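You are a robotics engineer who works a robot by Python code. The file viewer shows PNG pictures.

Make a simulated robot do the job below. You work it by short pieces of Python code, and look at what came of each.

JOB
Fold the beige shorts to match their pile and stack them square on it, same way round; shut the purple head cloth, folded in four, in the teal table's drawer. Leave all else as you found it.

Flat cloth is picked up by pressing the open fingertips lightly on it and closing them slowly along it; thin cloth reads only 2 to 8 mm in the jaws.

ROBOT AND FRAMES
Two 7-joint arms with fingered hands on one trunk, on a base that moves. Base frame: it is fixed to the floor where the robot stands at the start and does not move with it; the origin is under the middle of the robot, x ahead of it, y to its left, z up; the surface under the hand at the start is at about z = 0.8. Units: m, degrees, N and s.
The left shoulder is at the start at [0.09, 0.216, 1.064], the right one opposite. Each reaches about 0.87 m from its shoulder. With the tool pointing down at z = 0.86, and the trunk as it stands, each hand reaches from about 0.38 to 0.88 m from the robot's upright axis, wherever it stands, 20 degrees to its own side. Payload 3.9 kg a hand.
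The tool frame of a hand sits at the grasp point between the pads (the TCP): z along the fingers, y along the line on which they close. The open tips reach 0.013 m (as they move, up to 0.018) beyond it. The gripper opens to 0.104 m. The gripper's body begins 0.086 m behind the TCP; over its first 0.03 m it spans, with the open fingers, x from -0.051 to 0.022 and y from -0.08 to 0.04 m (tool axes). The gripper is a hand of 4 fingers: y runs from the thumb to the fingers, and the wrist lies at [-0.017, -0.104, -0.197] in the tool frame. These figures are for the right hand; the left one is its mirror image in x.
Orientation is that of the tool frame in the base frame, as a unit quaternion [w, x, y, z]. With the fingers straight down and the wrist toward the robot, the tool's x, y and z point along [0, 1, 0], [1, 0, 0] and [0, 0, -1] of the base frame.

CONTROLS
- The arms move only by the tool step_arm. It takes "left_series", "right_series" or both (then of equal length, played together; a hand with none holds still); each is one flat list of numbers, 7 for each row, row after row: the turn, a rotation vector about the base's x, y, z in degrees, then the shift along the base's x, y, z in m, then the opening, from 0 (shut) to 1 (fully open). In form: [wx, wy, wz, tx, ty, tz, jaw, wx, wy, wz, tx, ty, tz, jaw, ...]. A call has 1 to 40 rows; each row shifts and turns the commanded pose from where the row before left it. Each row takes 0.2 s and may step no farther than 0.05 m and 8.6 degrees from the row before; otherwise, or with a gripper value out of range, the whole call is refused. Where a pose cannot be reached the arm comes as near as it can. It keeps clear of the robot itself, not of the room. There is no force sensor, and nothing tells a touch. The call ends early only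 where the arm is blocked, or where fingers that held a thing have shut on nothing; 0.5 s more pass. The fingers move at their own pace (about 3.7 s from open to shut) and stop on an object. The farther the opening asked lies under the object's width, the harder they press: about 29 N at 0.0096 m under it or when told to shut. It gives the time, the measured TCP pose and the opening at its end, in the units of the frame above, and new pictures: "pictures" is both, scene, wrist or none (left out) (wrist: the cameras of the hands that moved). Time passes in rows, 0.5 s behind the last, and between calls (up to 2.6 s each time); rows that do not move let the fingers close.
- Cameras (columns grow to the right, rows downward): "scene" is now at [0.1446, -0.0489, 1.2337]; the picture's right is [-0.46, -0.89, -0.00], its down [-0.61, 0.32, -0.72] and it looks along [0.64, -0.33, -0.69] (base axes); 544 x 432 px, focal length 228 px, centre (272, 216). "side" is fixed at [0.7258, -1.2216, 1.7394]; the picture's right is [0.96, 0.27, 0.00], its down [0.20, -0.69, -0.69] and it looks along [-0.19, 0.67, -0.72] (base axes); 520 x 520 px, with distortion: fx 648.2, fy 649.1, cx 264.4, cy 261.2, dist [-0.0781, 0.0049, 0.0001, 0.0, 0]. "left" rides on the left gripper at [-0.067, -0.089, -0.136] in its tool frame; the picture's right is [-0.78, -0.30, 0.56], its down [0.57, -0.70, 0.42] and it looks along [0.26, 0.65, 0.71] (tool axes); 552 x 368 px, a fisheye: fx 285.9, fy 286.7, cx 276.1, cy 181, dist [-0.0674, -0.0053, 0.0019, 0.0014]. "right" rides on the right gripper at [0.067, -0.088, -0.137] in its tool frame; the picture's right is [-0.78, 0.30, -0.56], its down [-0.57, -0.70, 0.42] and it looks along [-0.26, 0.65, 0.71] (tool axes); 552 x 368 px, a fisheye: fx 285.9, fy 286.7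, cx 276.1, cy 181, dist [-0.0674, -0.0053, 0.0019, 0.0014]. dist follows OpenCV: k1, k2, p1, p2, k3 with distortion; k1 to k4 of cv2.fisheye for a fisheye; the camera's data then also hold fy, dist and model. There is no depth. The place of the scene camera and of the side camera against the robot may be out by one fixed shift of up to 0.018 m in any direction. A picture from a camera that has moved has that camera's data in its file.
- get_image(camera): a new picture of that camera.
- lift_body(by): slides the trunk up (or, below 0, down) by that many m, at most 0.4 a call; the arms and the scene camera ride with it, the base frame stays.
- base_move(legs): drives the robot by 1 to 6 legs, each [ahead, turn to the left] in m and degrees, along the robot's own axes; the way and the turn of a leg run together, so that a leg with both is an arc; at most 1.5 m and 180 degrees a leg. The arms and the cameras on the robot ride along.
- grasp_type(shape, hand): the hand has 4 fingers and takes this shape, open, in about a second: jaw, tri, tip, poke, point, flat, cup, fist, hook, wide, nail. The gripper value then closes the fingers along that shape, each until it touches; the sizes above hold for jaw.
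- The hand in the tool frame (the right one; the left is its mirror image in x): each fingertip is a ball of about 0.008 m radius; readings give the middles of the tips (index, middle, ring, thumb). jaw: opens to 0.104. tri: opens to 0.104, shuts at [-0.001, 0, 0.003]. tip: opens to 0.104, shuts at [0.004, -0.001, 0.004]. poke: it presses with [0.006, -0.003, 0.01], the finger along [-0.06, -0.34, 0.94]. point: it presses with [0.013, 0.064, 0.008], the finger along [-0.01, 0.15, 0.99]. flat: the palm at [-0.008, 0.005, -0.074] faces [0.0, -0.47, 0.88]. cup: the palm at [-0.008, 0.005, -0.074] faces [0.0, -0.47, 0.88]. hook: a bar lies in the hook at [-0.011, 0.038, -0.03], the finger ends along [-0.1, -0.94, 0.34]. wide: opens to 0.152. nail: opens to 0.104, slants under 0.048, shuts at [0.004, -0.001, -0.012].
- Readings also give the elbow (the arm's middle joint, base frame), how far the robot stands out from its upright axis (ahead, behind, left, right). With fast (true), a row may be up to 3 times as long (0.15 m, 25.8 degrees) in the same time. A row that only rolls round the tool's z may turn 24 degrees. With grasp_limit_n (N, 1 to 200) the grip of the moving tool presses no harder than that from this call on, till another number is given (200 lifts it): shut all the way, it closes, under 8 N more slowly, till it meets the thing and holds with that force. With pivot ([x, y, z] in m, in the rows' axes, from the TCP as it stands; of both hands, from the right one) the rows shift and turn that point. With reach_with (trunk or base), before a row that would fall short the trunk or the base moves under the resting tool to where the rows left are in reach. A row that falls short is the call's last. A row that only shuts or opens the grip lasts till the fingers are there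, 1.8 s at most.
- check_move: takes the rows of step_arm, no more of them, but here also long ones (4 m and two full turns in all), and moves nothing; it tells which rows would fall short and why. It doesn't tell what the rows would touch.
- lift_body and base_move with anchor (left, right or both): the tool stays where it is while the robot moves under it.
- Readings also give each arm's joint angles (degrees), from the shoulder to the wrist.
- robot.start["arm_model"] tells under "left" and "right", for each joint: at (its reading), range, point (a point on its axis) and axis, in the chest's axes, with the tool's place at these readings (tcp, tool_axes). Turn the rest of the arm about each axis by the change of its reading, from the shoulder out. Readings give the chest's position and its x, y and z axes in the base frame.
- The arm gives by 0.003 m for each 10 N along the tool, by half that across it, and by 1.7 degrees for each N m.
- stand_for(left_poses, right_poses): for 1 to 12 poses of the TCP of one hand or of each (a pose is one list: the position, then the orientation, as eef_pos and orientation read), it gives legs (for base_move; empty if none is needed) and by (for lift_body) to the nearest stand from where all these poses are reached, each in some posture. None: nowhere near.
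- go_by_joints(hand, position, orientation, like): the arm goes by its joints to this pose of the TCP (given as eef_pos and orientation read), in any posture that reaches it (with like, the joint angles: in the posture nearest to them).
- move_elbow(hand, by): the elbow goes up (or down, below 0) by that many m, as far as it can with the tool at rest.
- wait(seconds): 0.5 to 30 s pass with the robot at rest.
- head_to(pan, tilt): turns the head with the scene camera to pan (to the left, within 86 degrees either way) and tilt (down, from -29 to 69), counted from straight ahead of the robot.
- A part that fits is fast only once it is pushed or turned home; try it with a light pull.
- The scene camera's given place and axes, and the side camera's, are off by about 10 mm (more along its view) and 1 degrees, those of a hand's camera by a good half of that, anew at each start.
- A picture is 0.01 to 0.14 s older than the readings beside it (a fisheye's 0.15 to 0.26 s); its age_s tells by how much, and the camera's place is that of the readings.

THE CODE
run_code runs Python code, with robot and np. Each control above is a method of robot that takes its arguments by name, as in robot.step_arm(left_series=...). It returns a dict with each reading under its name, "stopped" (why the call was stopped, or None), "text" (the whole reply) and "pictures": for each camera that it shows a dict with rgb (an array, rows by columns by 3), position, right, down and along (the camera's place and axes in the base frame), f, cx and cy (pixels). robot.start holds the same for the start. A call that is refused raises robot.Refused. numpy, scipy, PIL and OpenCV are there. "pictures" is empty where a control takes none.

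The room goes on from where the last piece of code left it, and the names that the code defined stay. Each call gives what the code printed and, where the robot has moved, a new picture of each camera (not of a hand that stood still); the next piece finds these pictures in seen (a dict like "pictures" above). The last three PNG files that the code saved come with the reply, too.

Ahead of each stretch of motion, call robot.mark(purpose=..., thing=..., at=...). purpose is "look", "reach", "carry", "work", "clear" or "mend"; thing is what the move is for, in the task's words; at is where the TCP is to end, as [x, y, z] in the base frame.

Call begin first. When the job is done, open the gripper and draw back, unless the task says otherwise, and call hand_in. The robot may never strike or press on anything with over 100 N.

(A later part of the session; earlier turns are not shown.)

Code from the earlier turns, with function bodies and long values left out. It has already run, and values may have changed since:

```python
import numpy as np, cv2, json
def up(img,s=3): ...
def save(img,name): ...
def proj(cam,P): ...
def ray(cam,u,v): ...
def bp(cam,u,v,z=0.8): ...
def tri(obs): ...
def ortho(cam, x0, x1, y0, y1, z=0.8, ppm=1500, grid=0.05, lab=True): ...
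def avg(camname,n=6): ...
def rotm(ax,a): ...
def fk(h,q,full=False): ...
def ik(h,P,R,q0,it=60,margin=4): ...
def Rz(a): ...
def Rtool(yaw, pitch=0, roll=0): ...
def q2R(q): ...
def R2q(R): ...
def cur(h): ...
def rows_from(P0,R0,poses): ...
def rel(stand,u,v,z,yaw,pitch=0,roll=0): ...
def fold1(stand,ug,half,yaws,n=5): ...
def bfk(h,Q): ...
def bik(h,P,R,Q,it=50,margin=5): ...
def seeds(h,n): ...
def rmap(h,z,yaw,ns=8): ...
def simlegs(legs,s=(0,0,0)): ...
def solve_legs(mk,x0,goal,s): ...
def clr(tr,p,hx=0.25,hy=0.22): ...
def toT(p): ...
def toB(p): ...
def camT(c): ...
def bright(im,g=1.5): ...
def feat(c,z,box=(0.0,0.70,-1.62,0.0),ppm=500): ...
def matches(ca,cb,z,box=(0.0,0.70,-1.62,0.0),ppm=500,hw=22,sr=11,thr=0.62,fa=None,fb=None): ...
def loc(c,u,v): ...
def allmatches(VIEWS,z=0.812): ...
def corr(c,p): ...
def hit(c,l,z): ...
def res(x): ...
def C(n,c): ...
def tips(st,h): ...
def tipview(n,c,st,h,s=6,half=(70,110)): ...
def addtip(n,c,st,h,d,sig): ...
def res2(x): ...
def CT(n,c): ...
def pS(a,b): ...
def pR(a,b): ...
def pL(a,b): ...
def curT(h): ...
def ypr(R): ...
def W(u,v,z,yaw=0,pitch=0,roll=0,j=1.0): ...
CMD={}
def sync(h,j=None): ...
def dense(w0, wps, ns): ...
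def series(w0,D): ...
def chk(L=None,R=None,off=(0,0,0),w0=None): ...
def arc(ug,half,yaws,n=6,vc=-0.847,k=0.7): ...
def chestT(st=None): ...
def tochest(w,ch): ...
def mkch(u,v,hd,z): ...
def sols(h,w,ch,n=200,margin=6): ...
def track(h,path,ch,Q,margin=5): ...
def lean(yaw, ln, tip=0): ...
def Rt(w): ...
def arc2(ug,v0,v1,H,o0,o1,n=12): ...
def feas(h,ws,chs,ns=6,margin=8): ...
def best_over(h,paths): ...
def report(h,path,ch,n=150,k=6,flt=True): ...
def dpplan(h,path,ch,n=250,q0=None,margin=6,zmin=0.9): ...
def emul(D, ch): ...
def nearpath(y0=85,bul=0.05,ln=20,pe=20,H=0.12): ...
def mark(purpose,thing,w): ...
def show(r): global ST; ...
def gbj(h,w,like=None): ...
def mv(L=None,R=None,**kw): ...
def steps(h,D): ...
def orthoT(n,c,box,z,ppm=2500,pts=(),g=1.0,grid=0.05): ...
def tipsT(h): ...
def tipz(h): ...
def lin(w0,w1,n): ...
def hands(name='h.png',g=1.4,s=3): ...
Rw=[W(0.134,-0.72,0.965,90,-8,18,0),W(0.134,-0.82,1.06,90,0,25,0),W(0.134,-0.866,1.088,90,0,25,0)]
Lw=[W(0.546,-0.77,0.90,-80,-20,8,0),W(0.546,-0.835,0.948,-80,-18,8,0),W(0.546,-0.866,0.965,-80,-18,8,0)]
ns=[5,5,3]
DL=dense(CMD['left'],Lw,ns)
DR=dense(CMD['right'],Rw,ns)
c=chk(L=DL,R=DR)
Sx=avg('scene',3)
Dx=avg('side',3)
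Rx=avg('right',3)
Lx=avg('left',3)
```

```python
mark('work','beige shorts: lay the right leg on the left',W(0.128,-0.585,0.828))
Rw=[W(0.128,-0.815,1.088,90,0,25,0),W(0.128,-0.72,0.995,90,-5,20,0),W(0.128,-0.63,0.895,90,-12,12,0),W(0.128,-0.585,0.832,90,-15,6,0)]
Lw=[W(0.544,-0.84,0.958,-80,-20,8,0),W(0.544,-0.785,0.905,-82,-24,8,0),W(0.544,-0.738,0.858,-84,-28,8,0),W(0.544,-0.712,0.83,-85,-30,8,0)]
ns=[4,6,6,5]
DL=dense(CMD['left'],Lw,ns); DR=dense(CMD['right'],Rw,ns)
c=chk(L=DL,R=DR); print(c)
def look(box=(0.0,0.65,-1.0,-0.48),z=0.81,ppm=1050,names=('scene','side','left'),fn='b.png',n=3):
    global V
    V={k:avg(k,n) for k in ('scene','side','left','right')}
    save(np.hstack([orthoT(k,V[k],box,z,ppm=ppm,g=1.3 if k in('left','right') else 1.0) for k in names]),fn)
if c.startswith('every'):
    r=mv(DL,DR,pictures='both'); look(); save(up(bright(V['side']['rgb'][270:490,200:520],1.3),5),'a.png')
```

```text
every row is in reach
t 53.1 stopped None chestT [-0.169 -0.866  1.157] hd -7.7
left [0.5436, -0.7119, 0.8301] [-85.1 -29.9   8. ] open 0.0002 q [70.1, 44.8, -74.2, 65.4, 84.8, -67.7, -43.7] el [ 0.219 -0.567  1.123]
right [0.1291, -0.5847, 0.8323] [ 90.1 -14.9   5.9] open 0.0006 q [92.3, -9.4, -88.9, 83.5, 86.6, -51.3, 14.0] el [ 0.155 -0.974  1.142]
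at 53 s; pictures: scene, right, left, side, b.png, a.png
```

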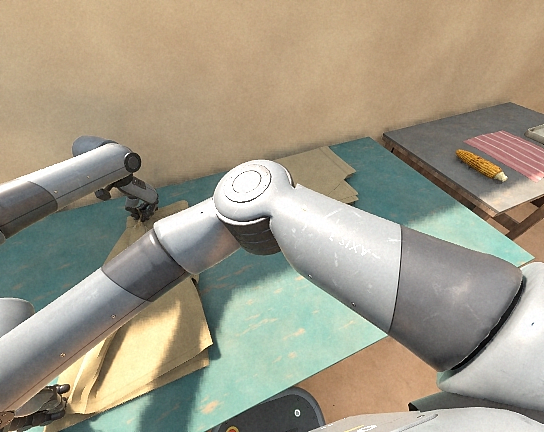

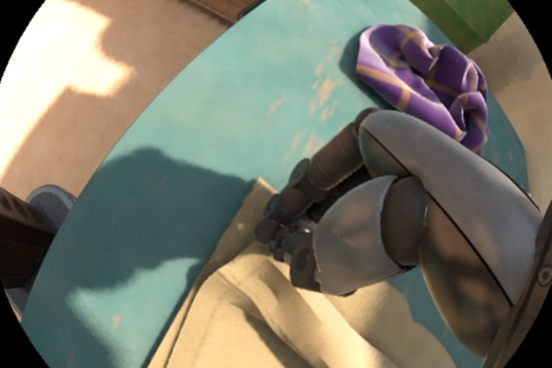

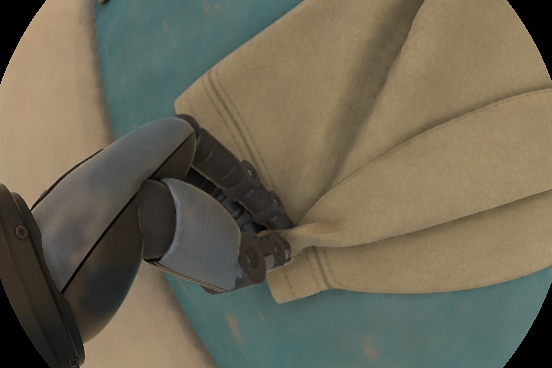

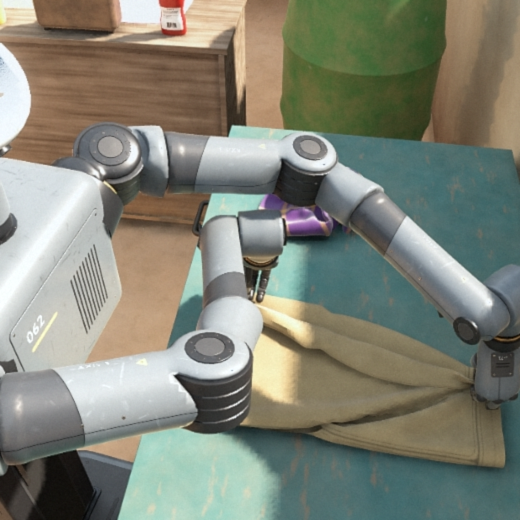

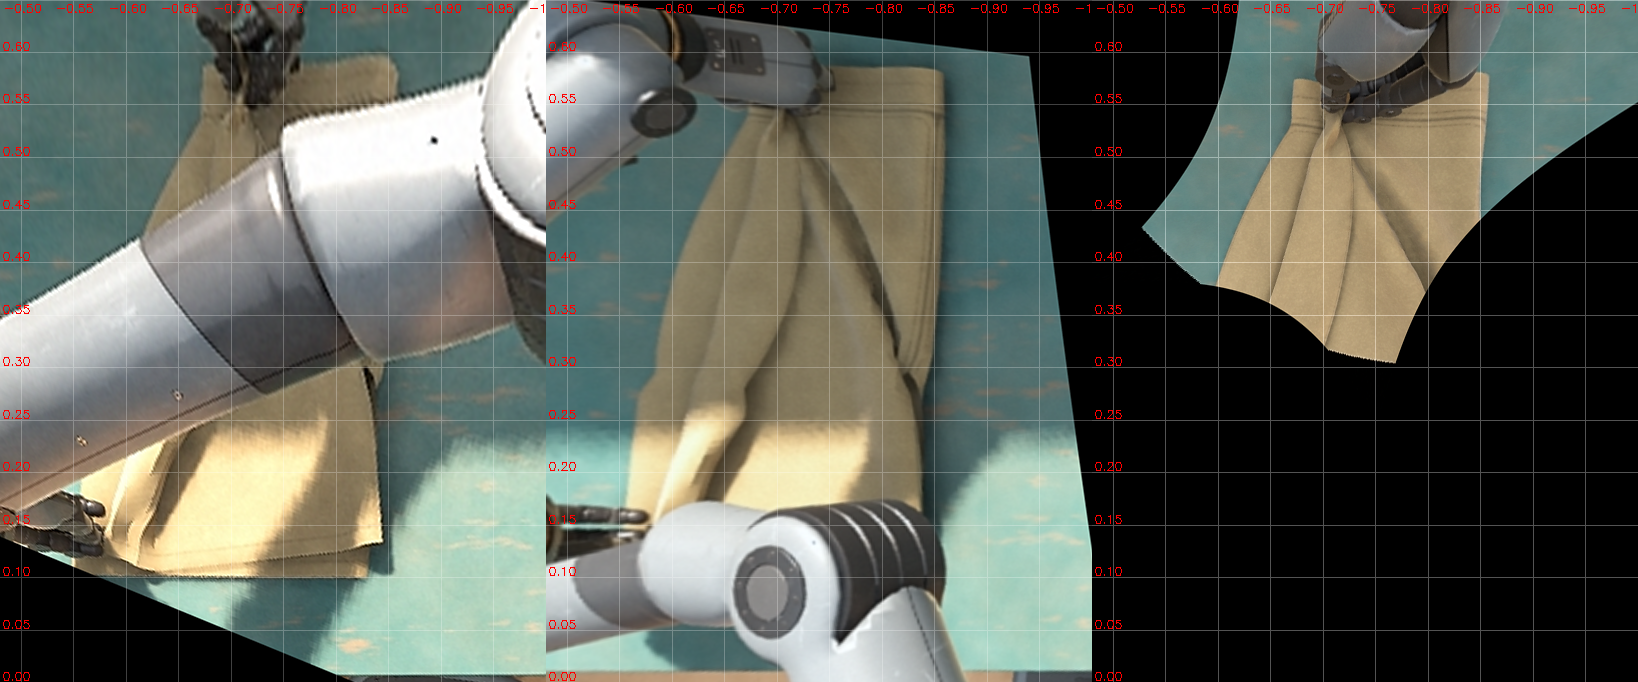

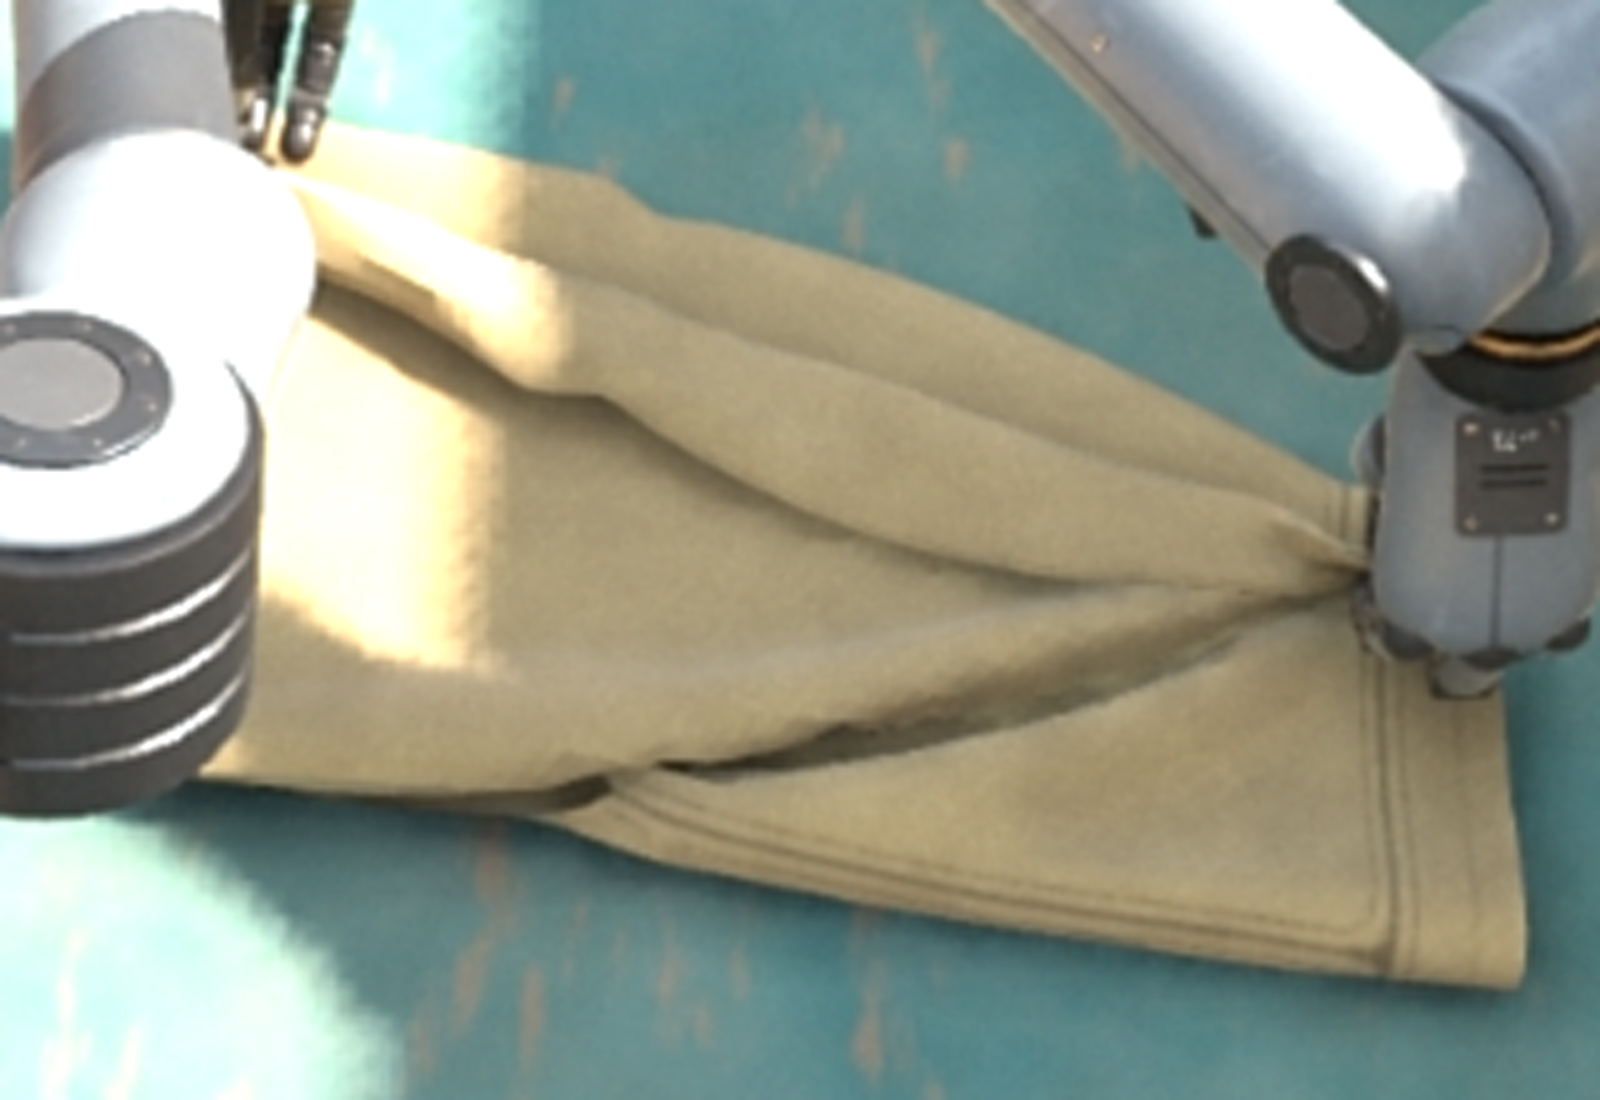

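```python
mark('clear','beige shorts',W(0.15,-0.62,0.92))
Rw=[W(0.127,-0.58,0.828,90,-15,6,0.15),W(0.127,-0.573,0.84,90,-12,6,0.42),W(0.15,-0.63,0.92,88,0,12,0.55)]
Lw=[W(0.544,-0.71,0.829,-85,-30,8,0.15),W(0.544,-0.70,0.842,-85,-26,8,0.42),W(0.49,-0.66,0.92,-85,-8,4,0.55)]
ns=[3,6,6]
r=mv(dense(CMD['left'],Lw,ns),dense(CMD['right'],Rw,ns),pictures='both'); look(); save(up(bright(V['side']['rgb'][270:490,200:520],1.3),5),'a.png')
```

```text
t 56.7 stopped None chestT [-0.169 -0.865  1.159] hd -7.7
left [0.4897, -0.6595, 0.9203] [-85.1  -7.8   3.9] open 0.0564 q [62.1, 69.7, -58.3, 84.9, 109.1, -68.2, -55.3] el [ 0.157 -0.458  1.158]
right [0.1508, -0.6297, 0.9197] [88.1  0.1 12. ] open 0.0559 q [89.1, 13.2, -82.3, 105.2, 87.2, -42.9, 16.5] el [ 0.182 -1.084  1.163]
at 57 s; pictures: scene, right, left, side, b.png, a.png
```

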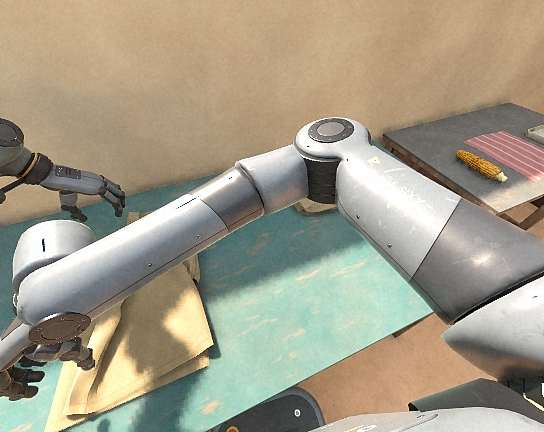

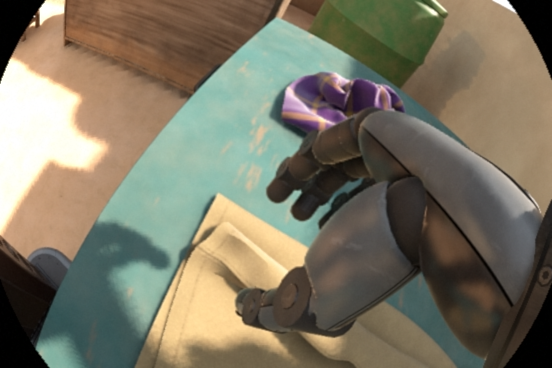

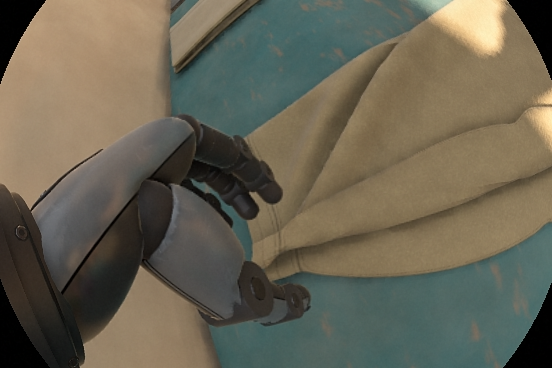

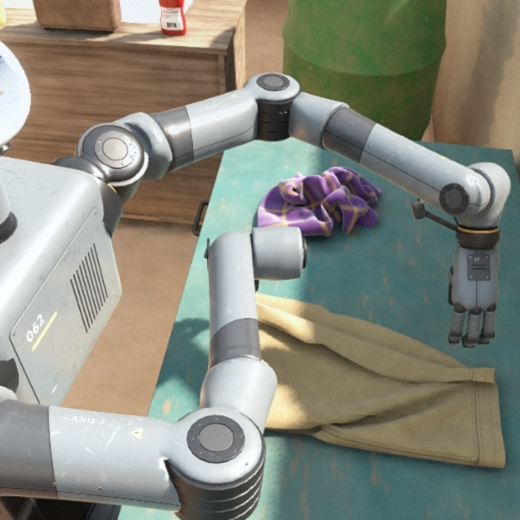

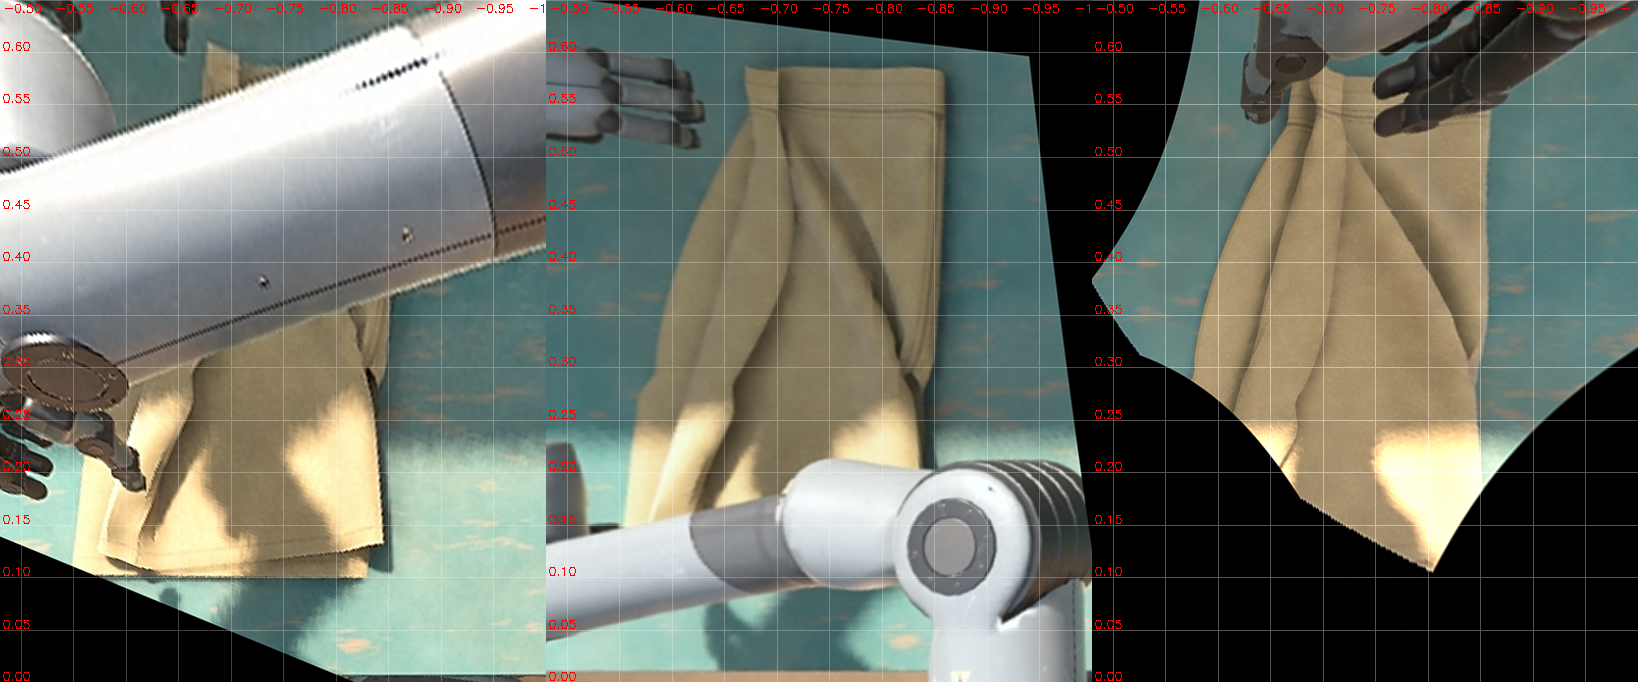

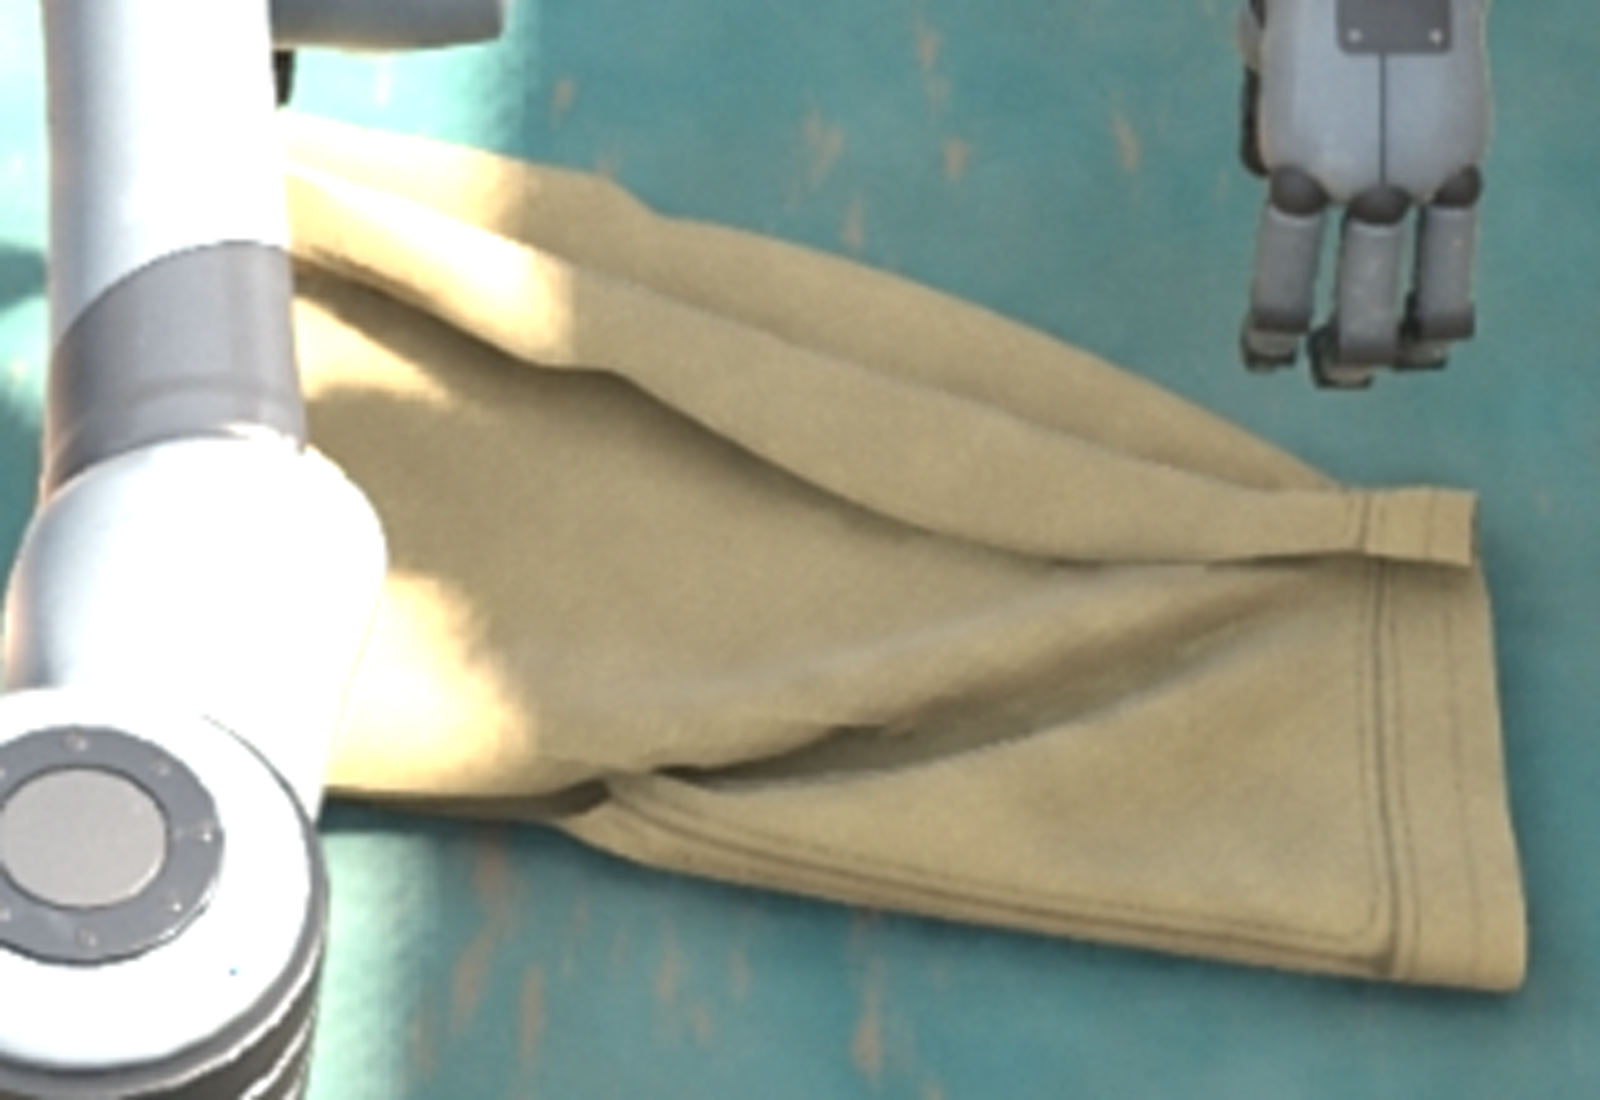

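```python
save(up(bright(V['left']['rgb'][20:300,230:552],1.6),5),'a.png')
save(up(bright(V['right']['rgb'][170:368,130:470],1.1),4),'c.png')
cD,cLf,cSc,cRt=[CT(k,V[k]) for k in('side','left','scene','right')]
print('notch',tri([(cD,200+558/5-.4,270+368/5-.4),(cLf,522,110)]),tri([(cD,200+615/5-.4,270+372/5-.4),(cLf,513,121)]))
print('flap waist seam',tri([(cD,200+1365/5-.4,270+553/5-.4),(cLf,280,229)]))
print('waist stitch end',tri([(cD,200+1385/5-.4,270+960/5-.4),(cLf,258,160)]))
```

```text
notch (array([ 0.262, -0.673,  0.83 ]), [0.0025, 0.0025]) (array([ 0.281, -0.671,  0.83 ]), [0.0036, 0.0036])
flap waist seam (array([ 0.537, -0.712,  0.823]), [0.005, 0.005])
waist stitch end (array([ 0.549, -0.837,  0.781]), [0.0009, 0.0009])
at 57 s; pictures: a.png, c.png
```

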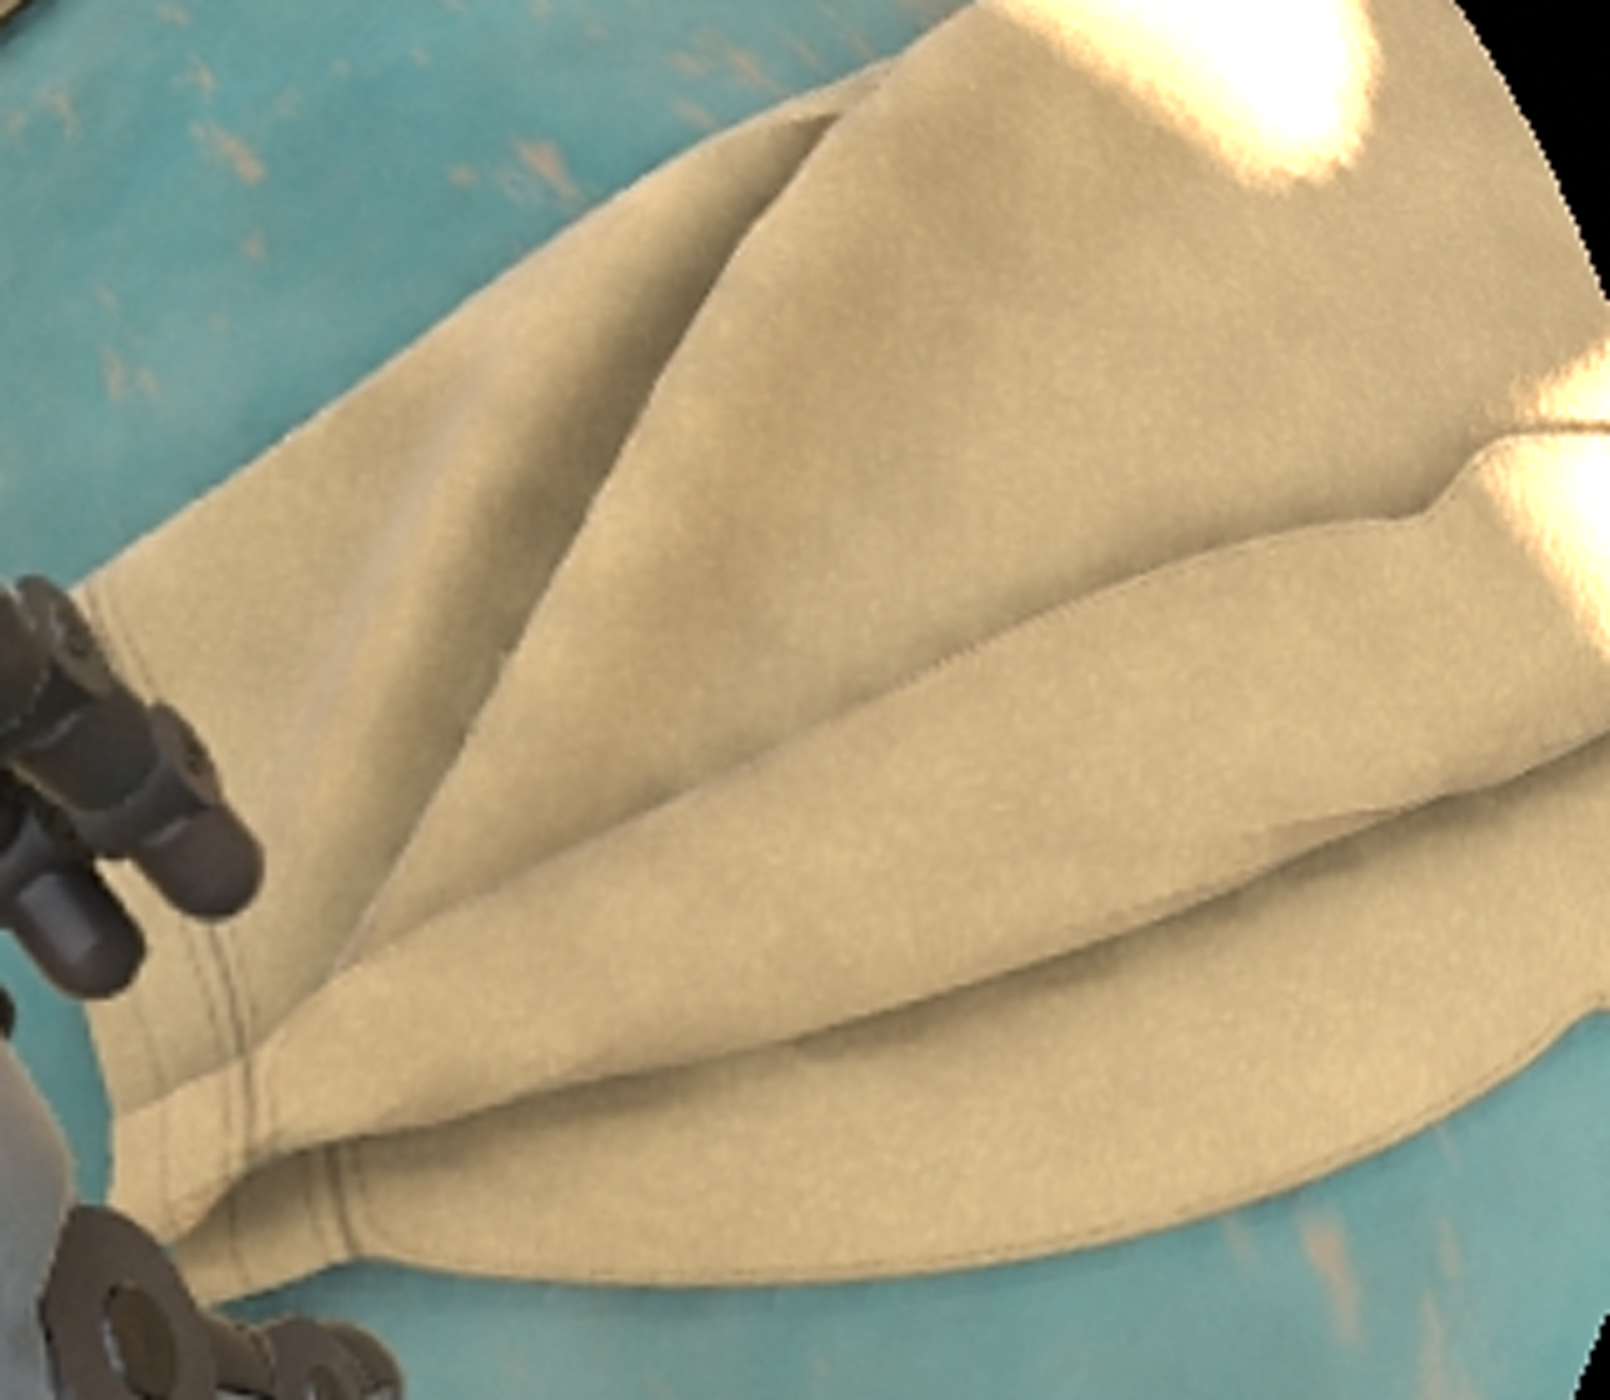

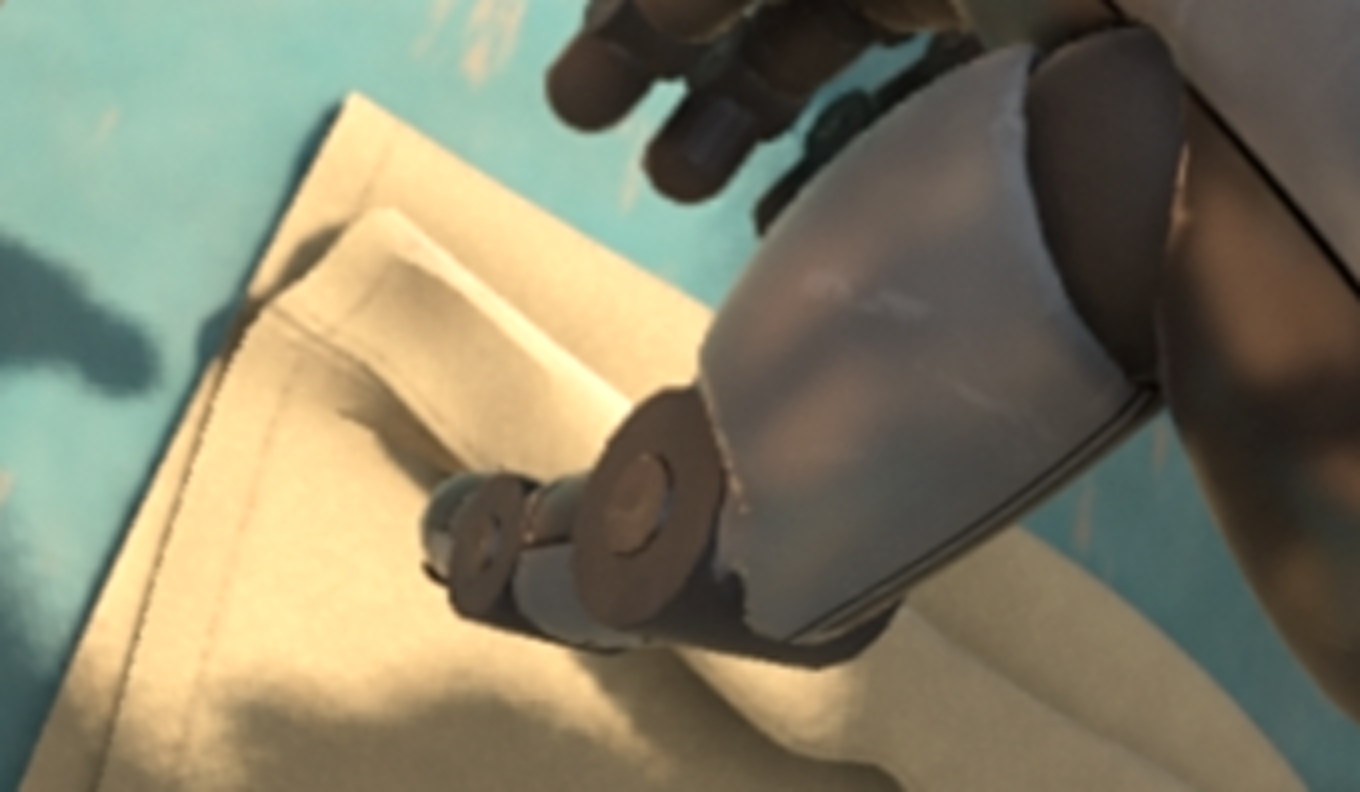

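```python
mark('mend','beige shorts: rake the turned-back edge flat',W(0.30,-0.545,0.843))
Lw=[W(0.34,-0.67,0.895,-90,-24,0,0.85),W(0.305,-0.672,0.843,-90,-28,0,0.85),W(0.302,-0.60,0.841,-90,-28,0,0.85),W(0.30,-0.545,0.843,-90,-28,0,0.85),W(0.31,-0.525,0.885,-90,-24,0,0.85)]
Rw=[W(0.18,-0.85,0.98,75,0,18,0.55),W(0.2,-0.98,0.99,60,0,15,0.55),W(0.22,-1.1,0.98,45,0,8,0.55),W(0.24,-1.14,0.97,40,0,5,0.55),W(0.24,-1.14,0.97,40,0,5,0.55)]
ns=[7,4,5,4,3]
DL=dense(CMD['left'],Lw,ns); DR=dense(CMD['right'],Rw,ns)
c=chk(L=DL,R=DR); print(c,steps('left',DL),steps('right',DR))
if c.startswith('every'):
    r=mv(DL,DR,pictures='both'); look(); save(up(bright(V['side']['rgb'][270:490,200:520],1.3),5),'a.png')
```

```text
every row is in reach (np.float64(3.3), np.float64(0.029)) (np.float64(4.3), np.float64(0.035))
t 61.9 stopped None chestT [-0.169 -0.865  1.159] hd -7.7
left [0.31, -0.5248, 0.8851] [-90.1 -24.   -0.3] open 0.0887 q [51.5, 104.3, -65.8, 120.9, 108.0, -62.1, -57.2] el [ 0.022 -0.387  1.236]
right [0.2406, -1.1394, 0.9702] [40.3 -0.3  5.2] open 0.0559 q [51.0, 108.9, -53.2, 140.2, 108.2, -38.3, -3.5] el [-0.127 -1.372  1.256]
at 62 s; pictures: scene, right, left, side, b.png, a.png
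```

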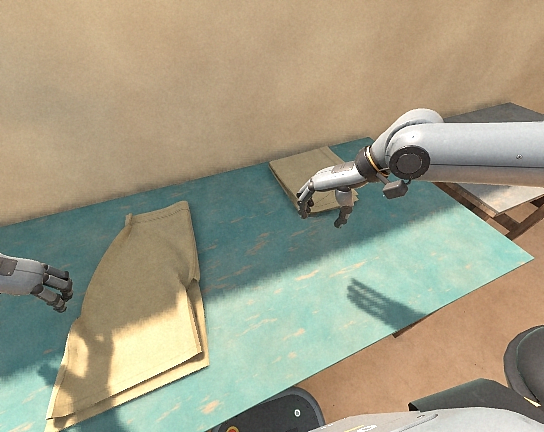

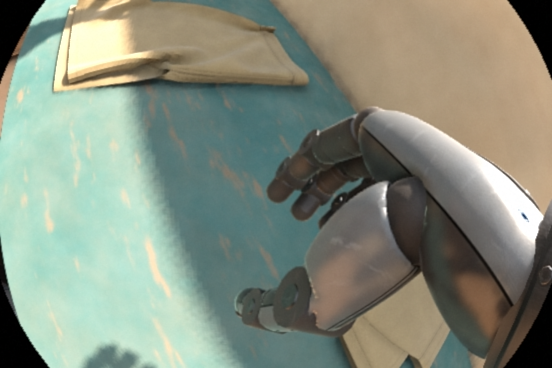

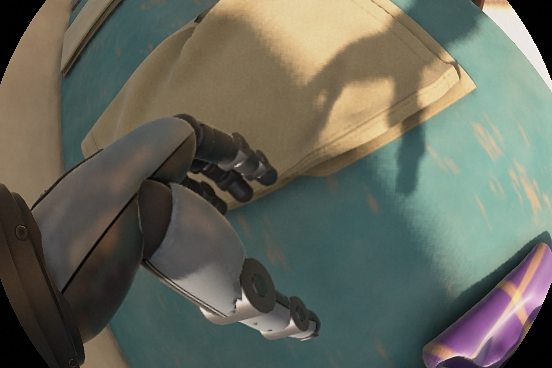

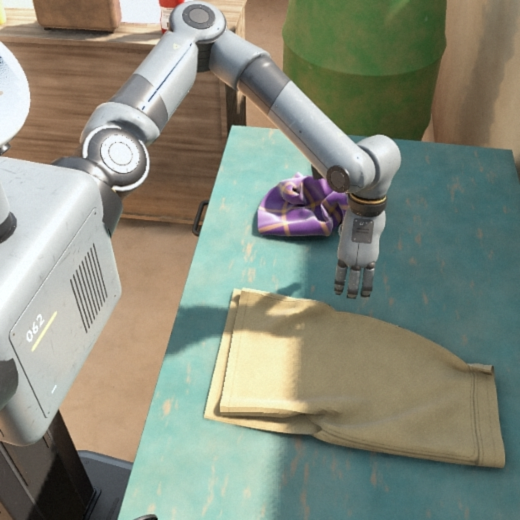

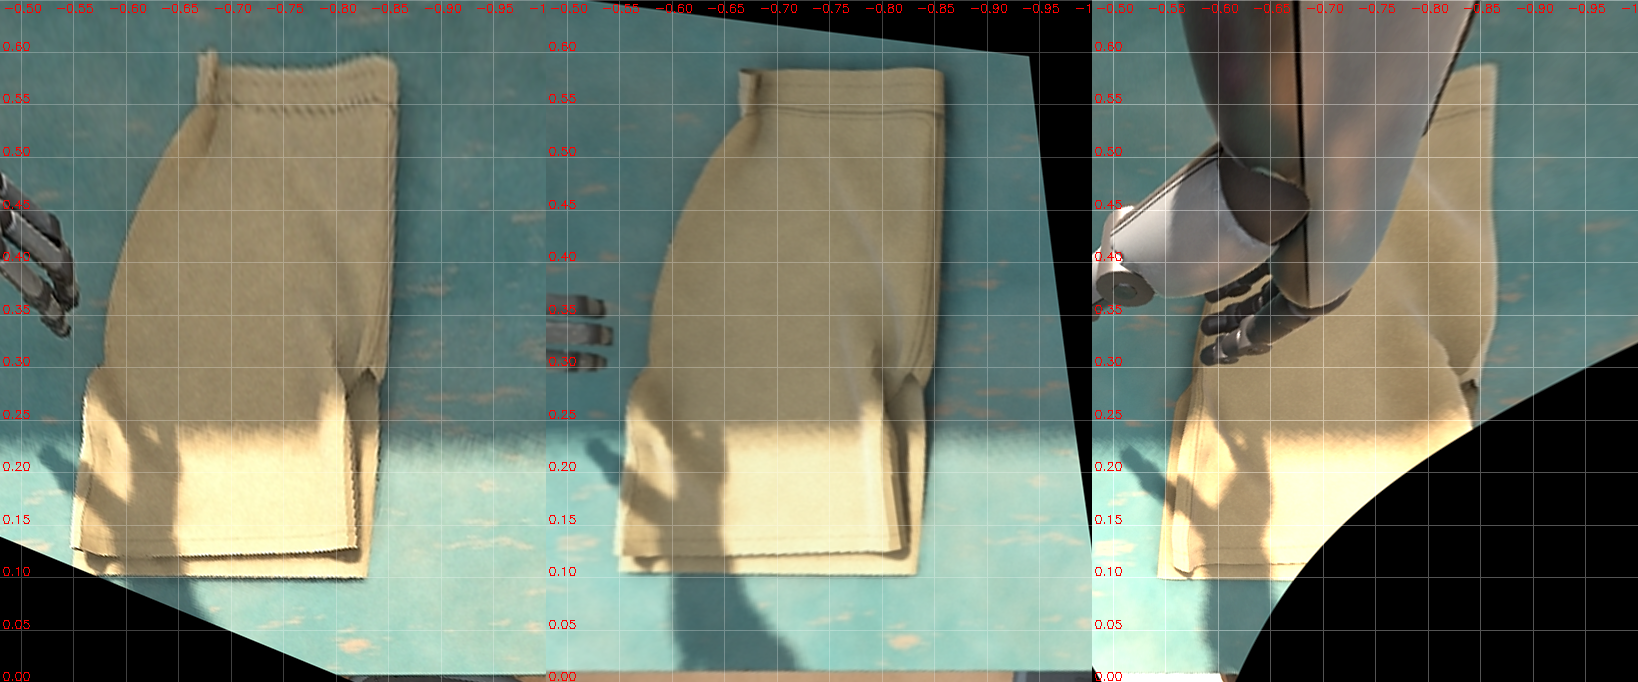

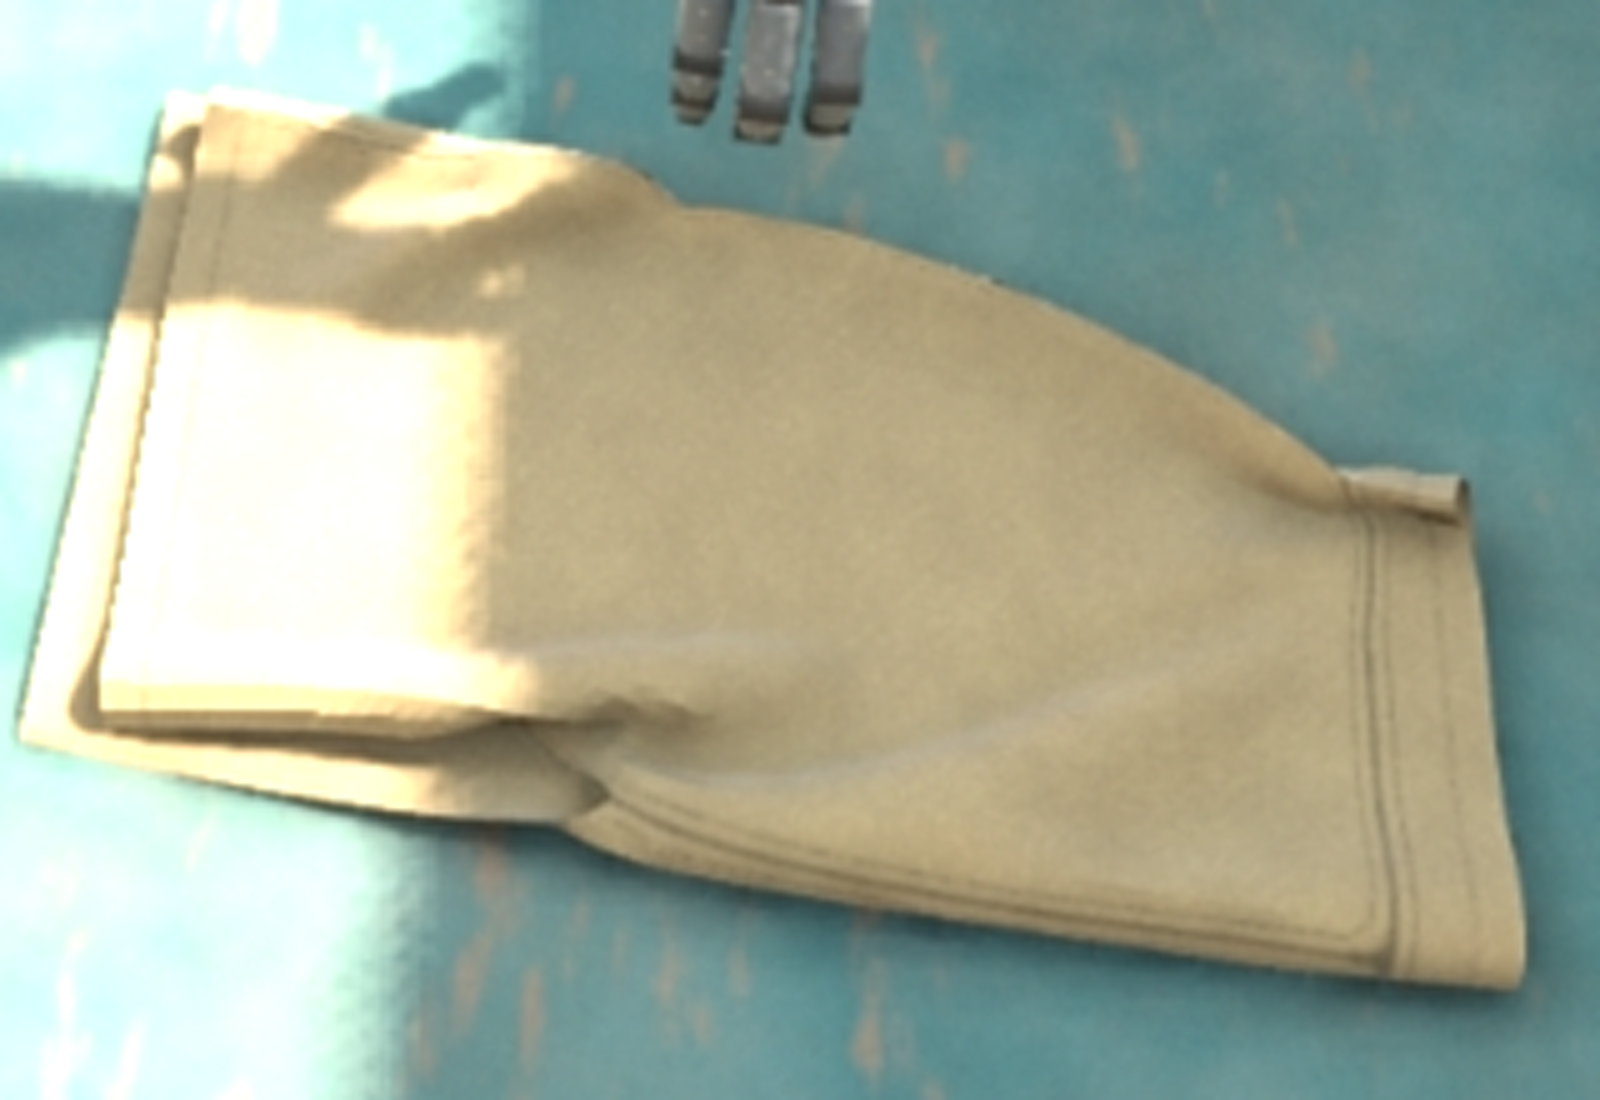

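```python
save(up(bright(V['right']['rgb'][0:130,40:330],1.1),5),'a.png')
c0=chestT(); hd0=np.degrees(np.arctan2(c0[1][1,0],c0[1][0,0]))
for d,t in ((0.035,14),(0.045,14)):
    e=simlegs([[d,t]],(c0[0][0],c0[0][1],hd0))[-1]; ch=mkch(e[0],e[1],e[2],1.159); print(e)
    Lw=[W(0.5,-0.70,0.92,-35,0,0,0.47),W(0.578,-0.73,0.83,-20,0,0,0.47),W(0.578,-0.692,0.81,-20,0,0,0.47),W(0.45,-0.692,0.95,-15,10,0,0),W(0.32,-0.692,1.05,-15,15,0,0)]
    Rw=[W(0.5,-0.90,0.93,25,0,0,0.47),W(0.578,-0.85,0.85,20,0,0,0.47),W(0.578,-0.835,0.812,20,0,0,0.47),W(0.45,-0.835,0.95,15,10,0,0),W(0.32,-0.835,1.05,15,15,0,0)]
    print(chk(L=emul(Lw,ch),R=emul(Rw,ch))[:500])
    e2=simlegs([[-0.24,0]],e)[-1]; ch2=mkch(*e2,1.159)
    Lw2=[W(0.32,-0.692,1.05,-15,15,0,0),W(0.2,-0.692,0.94,-15,30,0,0),W(0.09,-0.692,0.84,-15,45,0,0)]; Rw2=[W(0.32,-0.835,1.05,15,15,0,0),W(0.2,-0.835,0.94,15,30,0,0),W(0.09,-0.835,0.84,15,45,0,0)]
    print(chk(L=np.vstack([emul(Lw,ch),emul(Lw2,ch2)]),R=np.vstack([emul(Rw,ch),emul(Rw2,ch2)]))[:500])
```

```text
[-0.134 -0.866  6.338]
every row is in reach
every row is in reach
[-0.124 -0.866  6.338]
left hand would fall short: row 5 (row 5: the arm would meet the robot's body; short by 0.012 m and 0.0 degrees; another posture of the arm reaches the last pose; with reach_with the robot looks for a place from which the rows are in reach)
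left hand would fall short: row 5 (row 5: the arm would meet the robot's body; short by 0.012 m and 0.0 degrees; another posture of the arm reaches the last pose; with reach_with the robot looks for a place from which the rows are in reach)
at 62 s; pictures: scene, side, a.png
```

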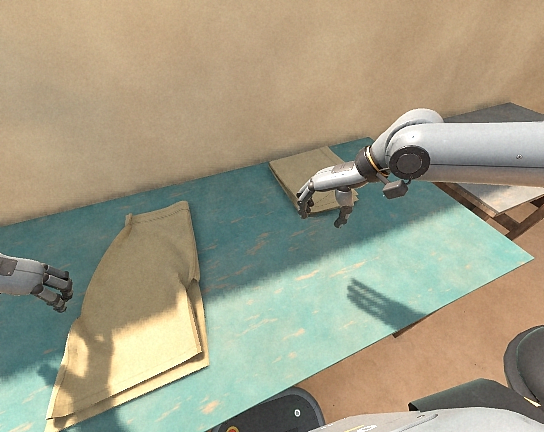

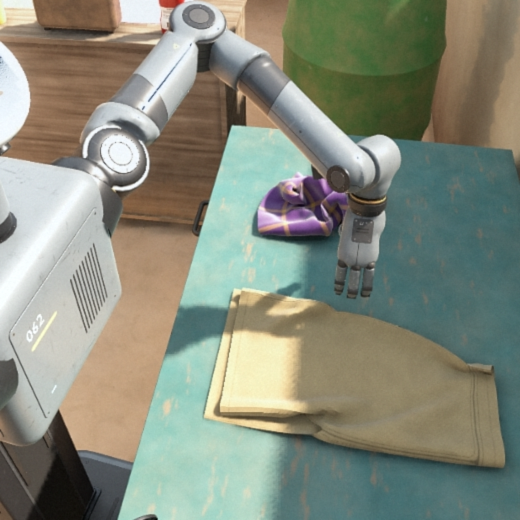

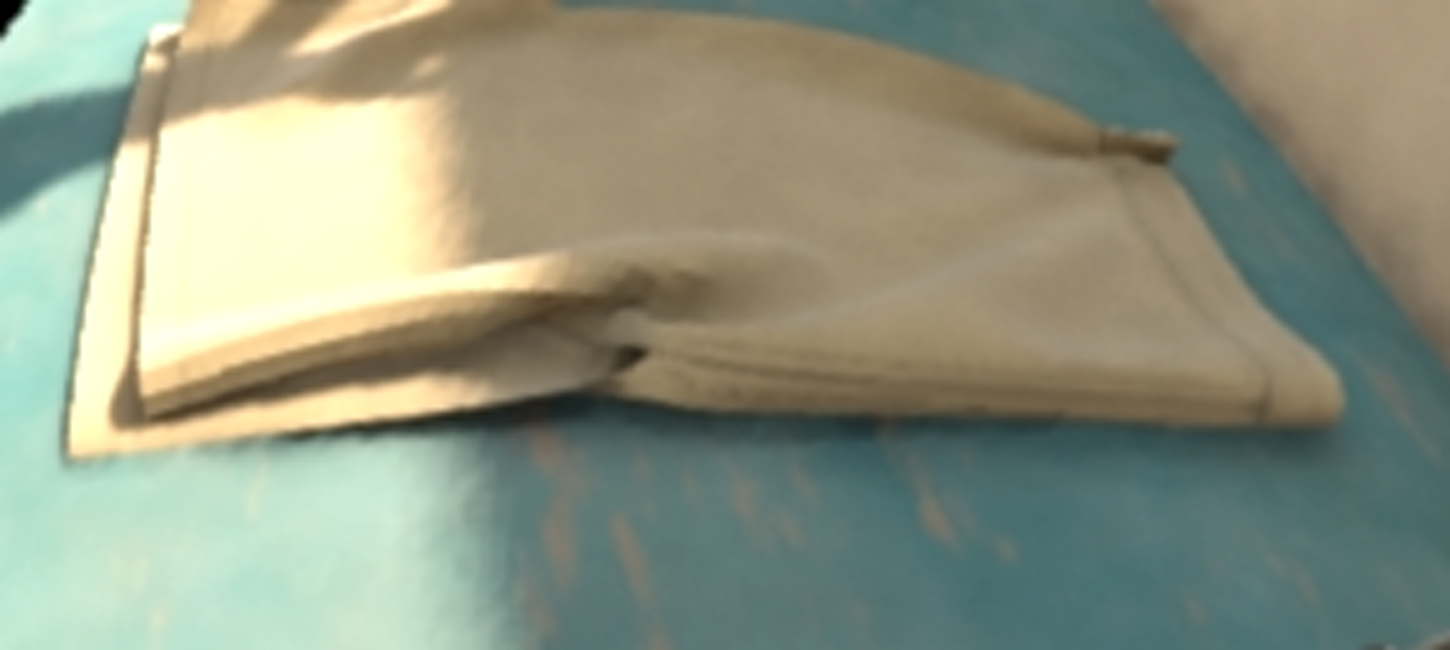

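```python
mark('reach','beige shorts, waistband',W(0.578,-0.76,0.812))
show(robot.base_move(legs=[[0.032,14]],anchor='left')); sync('left'); sync('right')
Lw=[W(0.46,-0.66,0.90,-50,-8,0,0.55),W(0.565,-0.725,0.855,-22,0,0,0.47),W(0.578,-0.727,0.818,-20,0,0,0.47),W(0.578,-0.687,0.817,-20,0,0,0.47)]
Rw=[W(0.44,-0.96,0.94,35,0,0,0.47),W(0.54,-0.90,0.89,22,0,0,0.47),W(0.57,-0.868,0.86,20,0,0,0.47),W(0.578,-0.836,0.835,20,0,0,0.47)]
ns=[7,6,3,4]
DL=dense(CMD['left'],Lw,ns); DR=dense(CMD['right'],Rw,ns)
c=chk(L=DL,R=DR); print(c,steps('left',DL),steps('right',DR))
def handortho(box,z=0.806,ppm=2500,fn='a.png',g=1.4):
    Lc=avg('left',3);Rc=avg('right',3); P=np.vstack([tipsT('left'),tipsT('right')])
    save(np.hstack([orthoT('left',Lc,box,z,ppm=ppm,pts=P,g=g),orthoT('right',Rc,box,z,ppm=ppm,pts=P,g=g)]),fn)
if c.startswith('every'):
    r=mv(DL,DR,pictures='both'); print(tipz('left'),tipz('right')); handortho((0.45,0.67,-0.92,-0.62)); _=hands()
```

```text
t 64.9 stopped None chestT [-0.137 -0.866  1.159] hd 6.4
left [0.3105, -0.5243, 0.8851] [-90.2 -24.1  -0.3] open 0.0887 q [59.4, 84.9, -66.4, 118.2, 100.1, -70.2, -52.6] el [ 0.018 -0.362  1.189]
right [0.3275, -1.0326, 0.9699] [54.1 -0.   4.9] open 0.0559 q [50.5, 109.1, -52.9, 140.4, 107.5, -38.0, -3.0] el [ 0.026 -1.347  1.256]
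every row is in reach (np.float64(6.8), np.float64(0.033)) (np.float64(3.2), np.float64(0.022))
t 69.4 stopped None chestT [-0.137 -0.866  1.159] hd 6.3
left [0.5778, -0.6878, 0.8172] [-20.3  -0.2  -0. ] open 0.0494 q [64.4, 38.8, -73.1, 70.6, 61.9, -41.6, 26.2] el [ 0.169 -0.5    1.086]
right [0.577, -0.8362, 0.8354] [20.2 -0.1  0.1] open 0.0488 q [63.3, 34.7, -70.9, 76.4, 44.6, -52.9, 51.3] el [ 0.242 -1.138  1.074]
[0.8049, 0.8051, 0.8097, 0.8068] [0.8237, 0.8235, 0.8277, 0.8242]
at 69 s; pictures: scene, right, left, side, a.png, h.png
```

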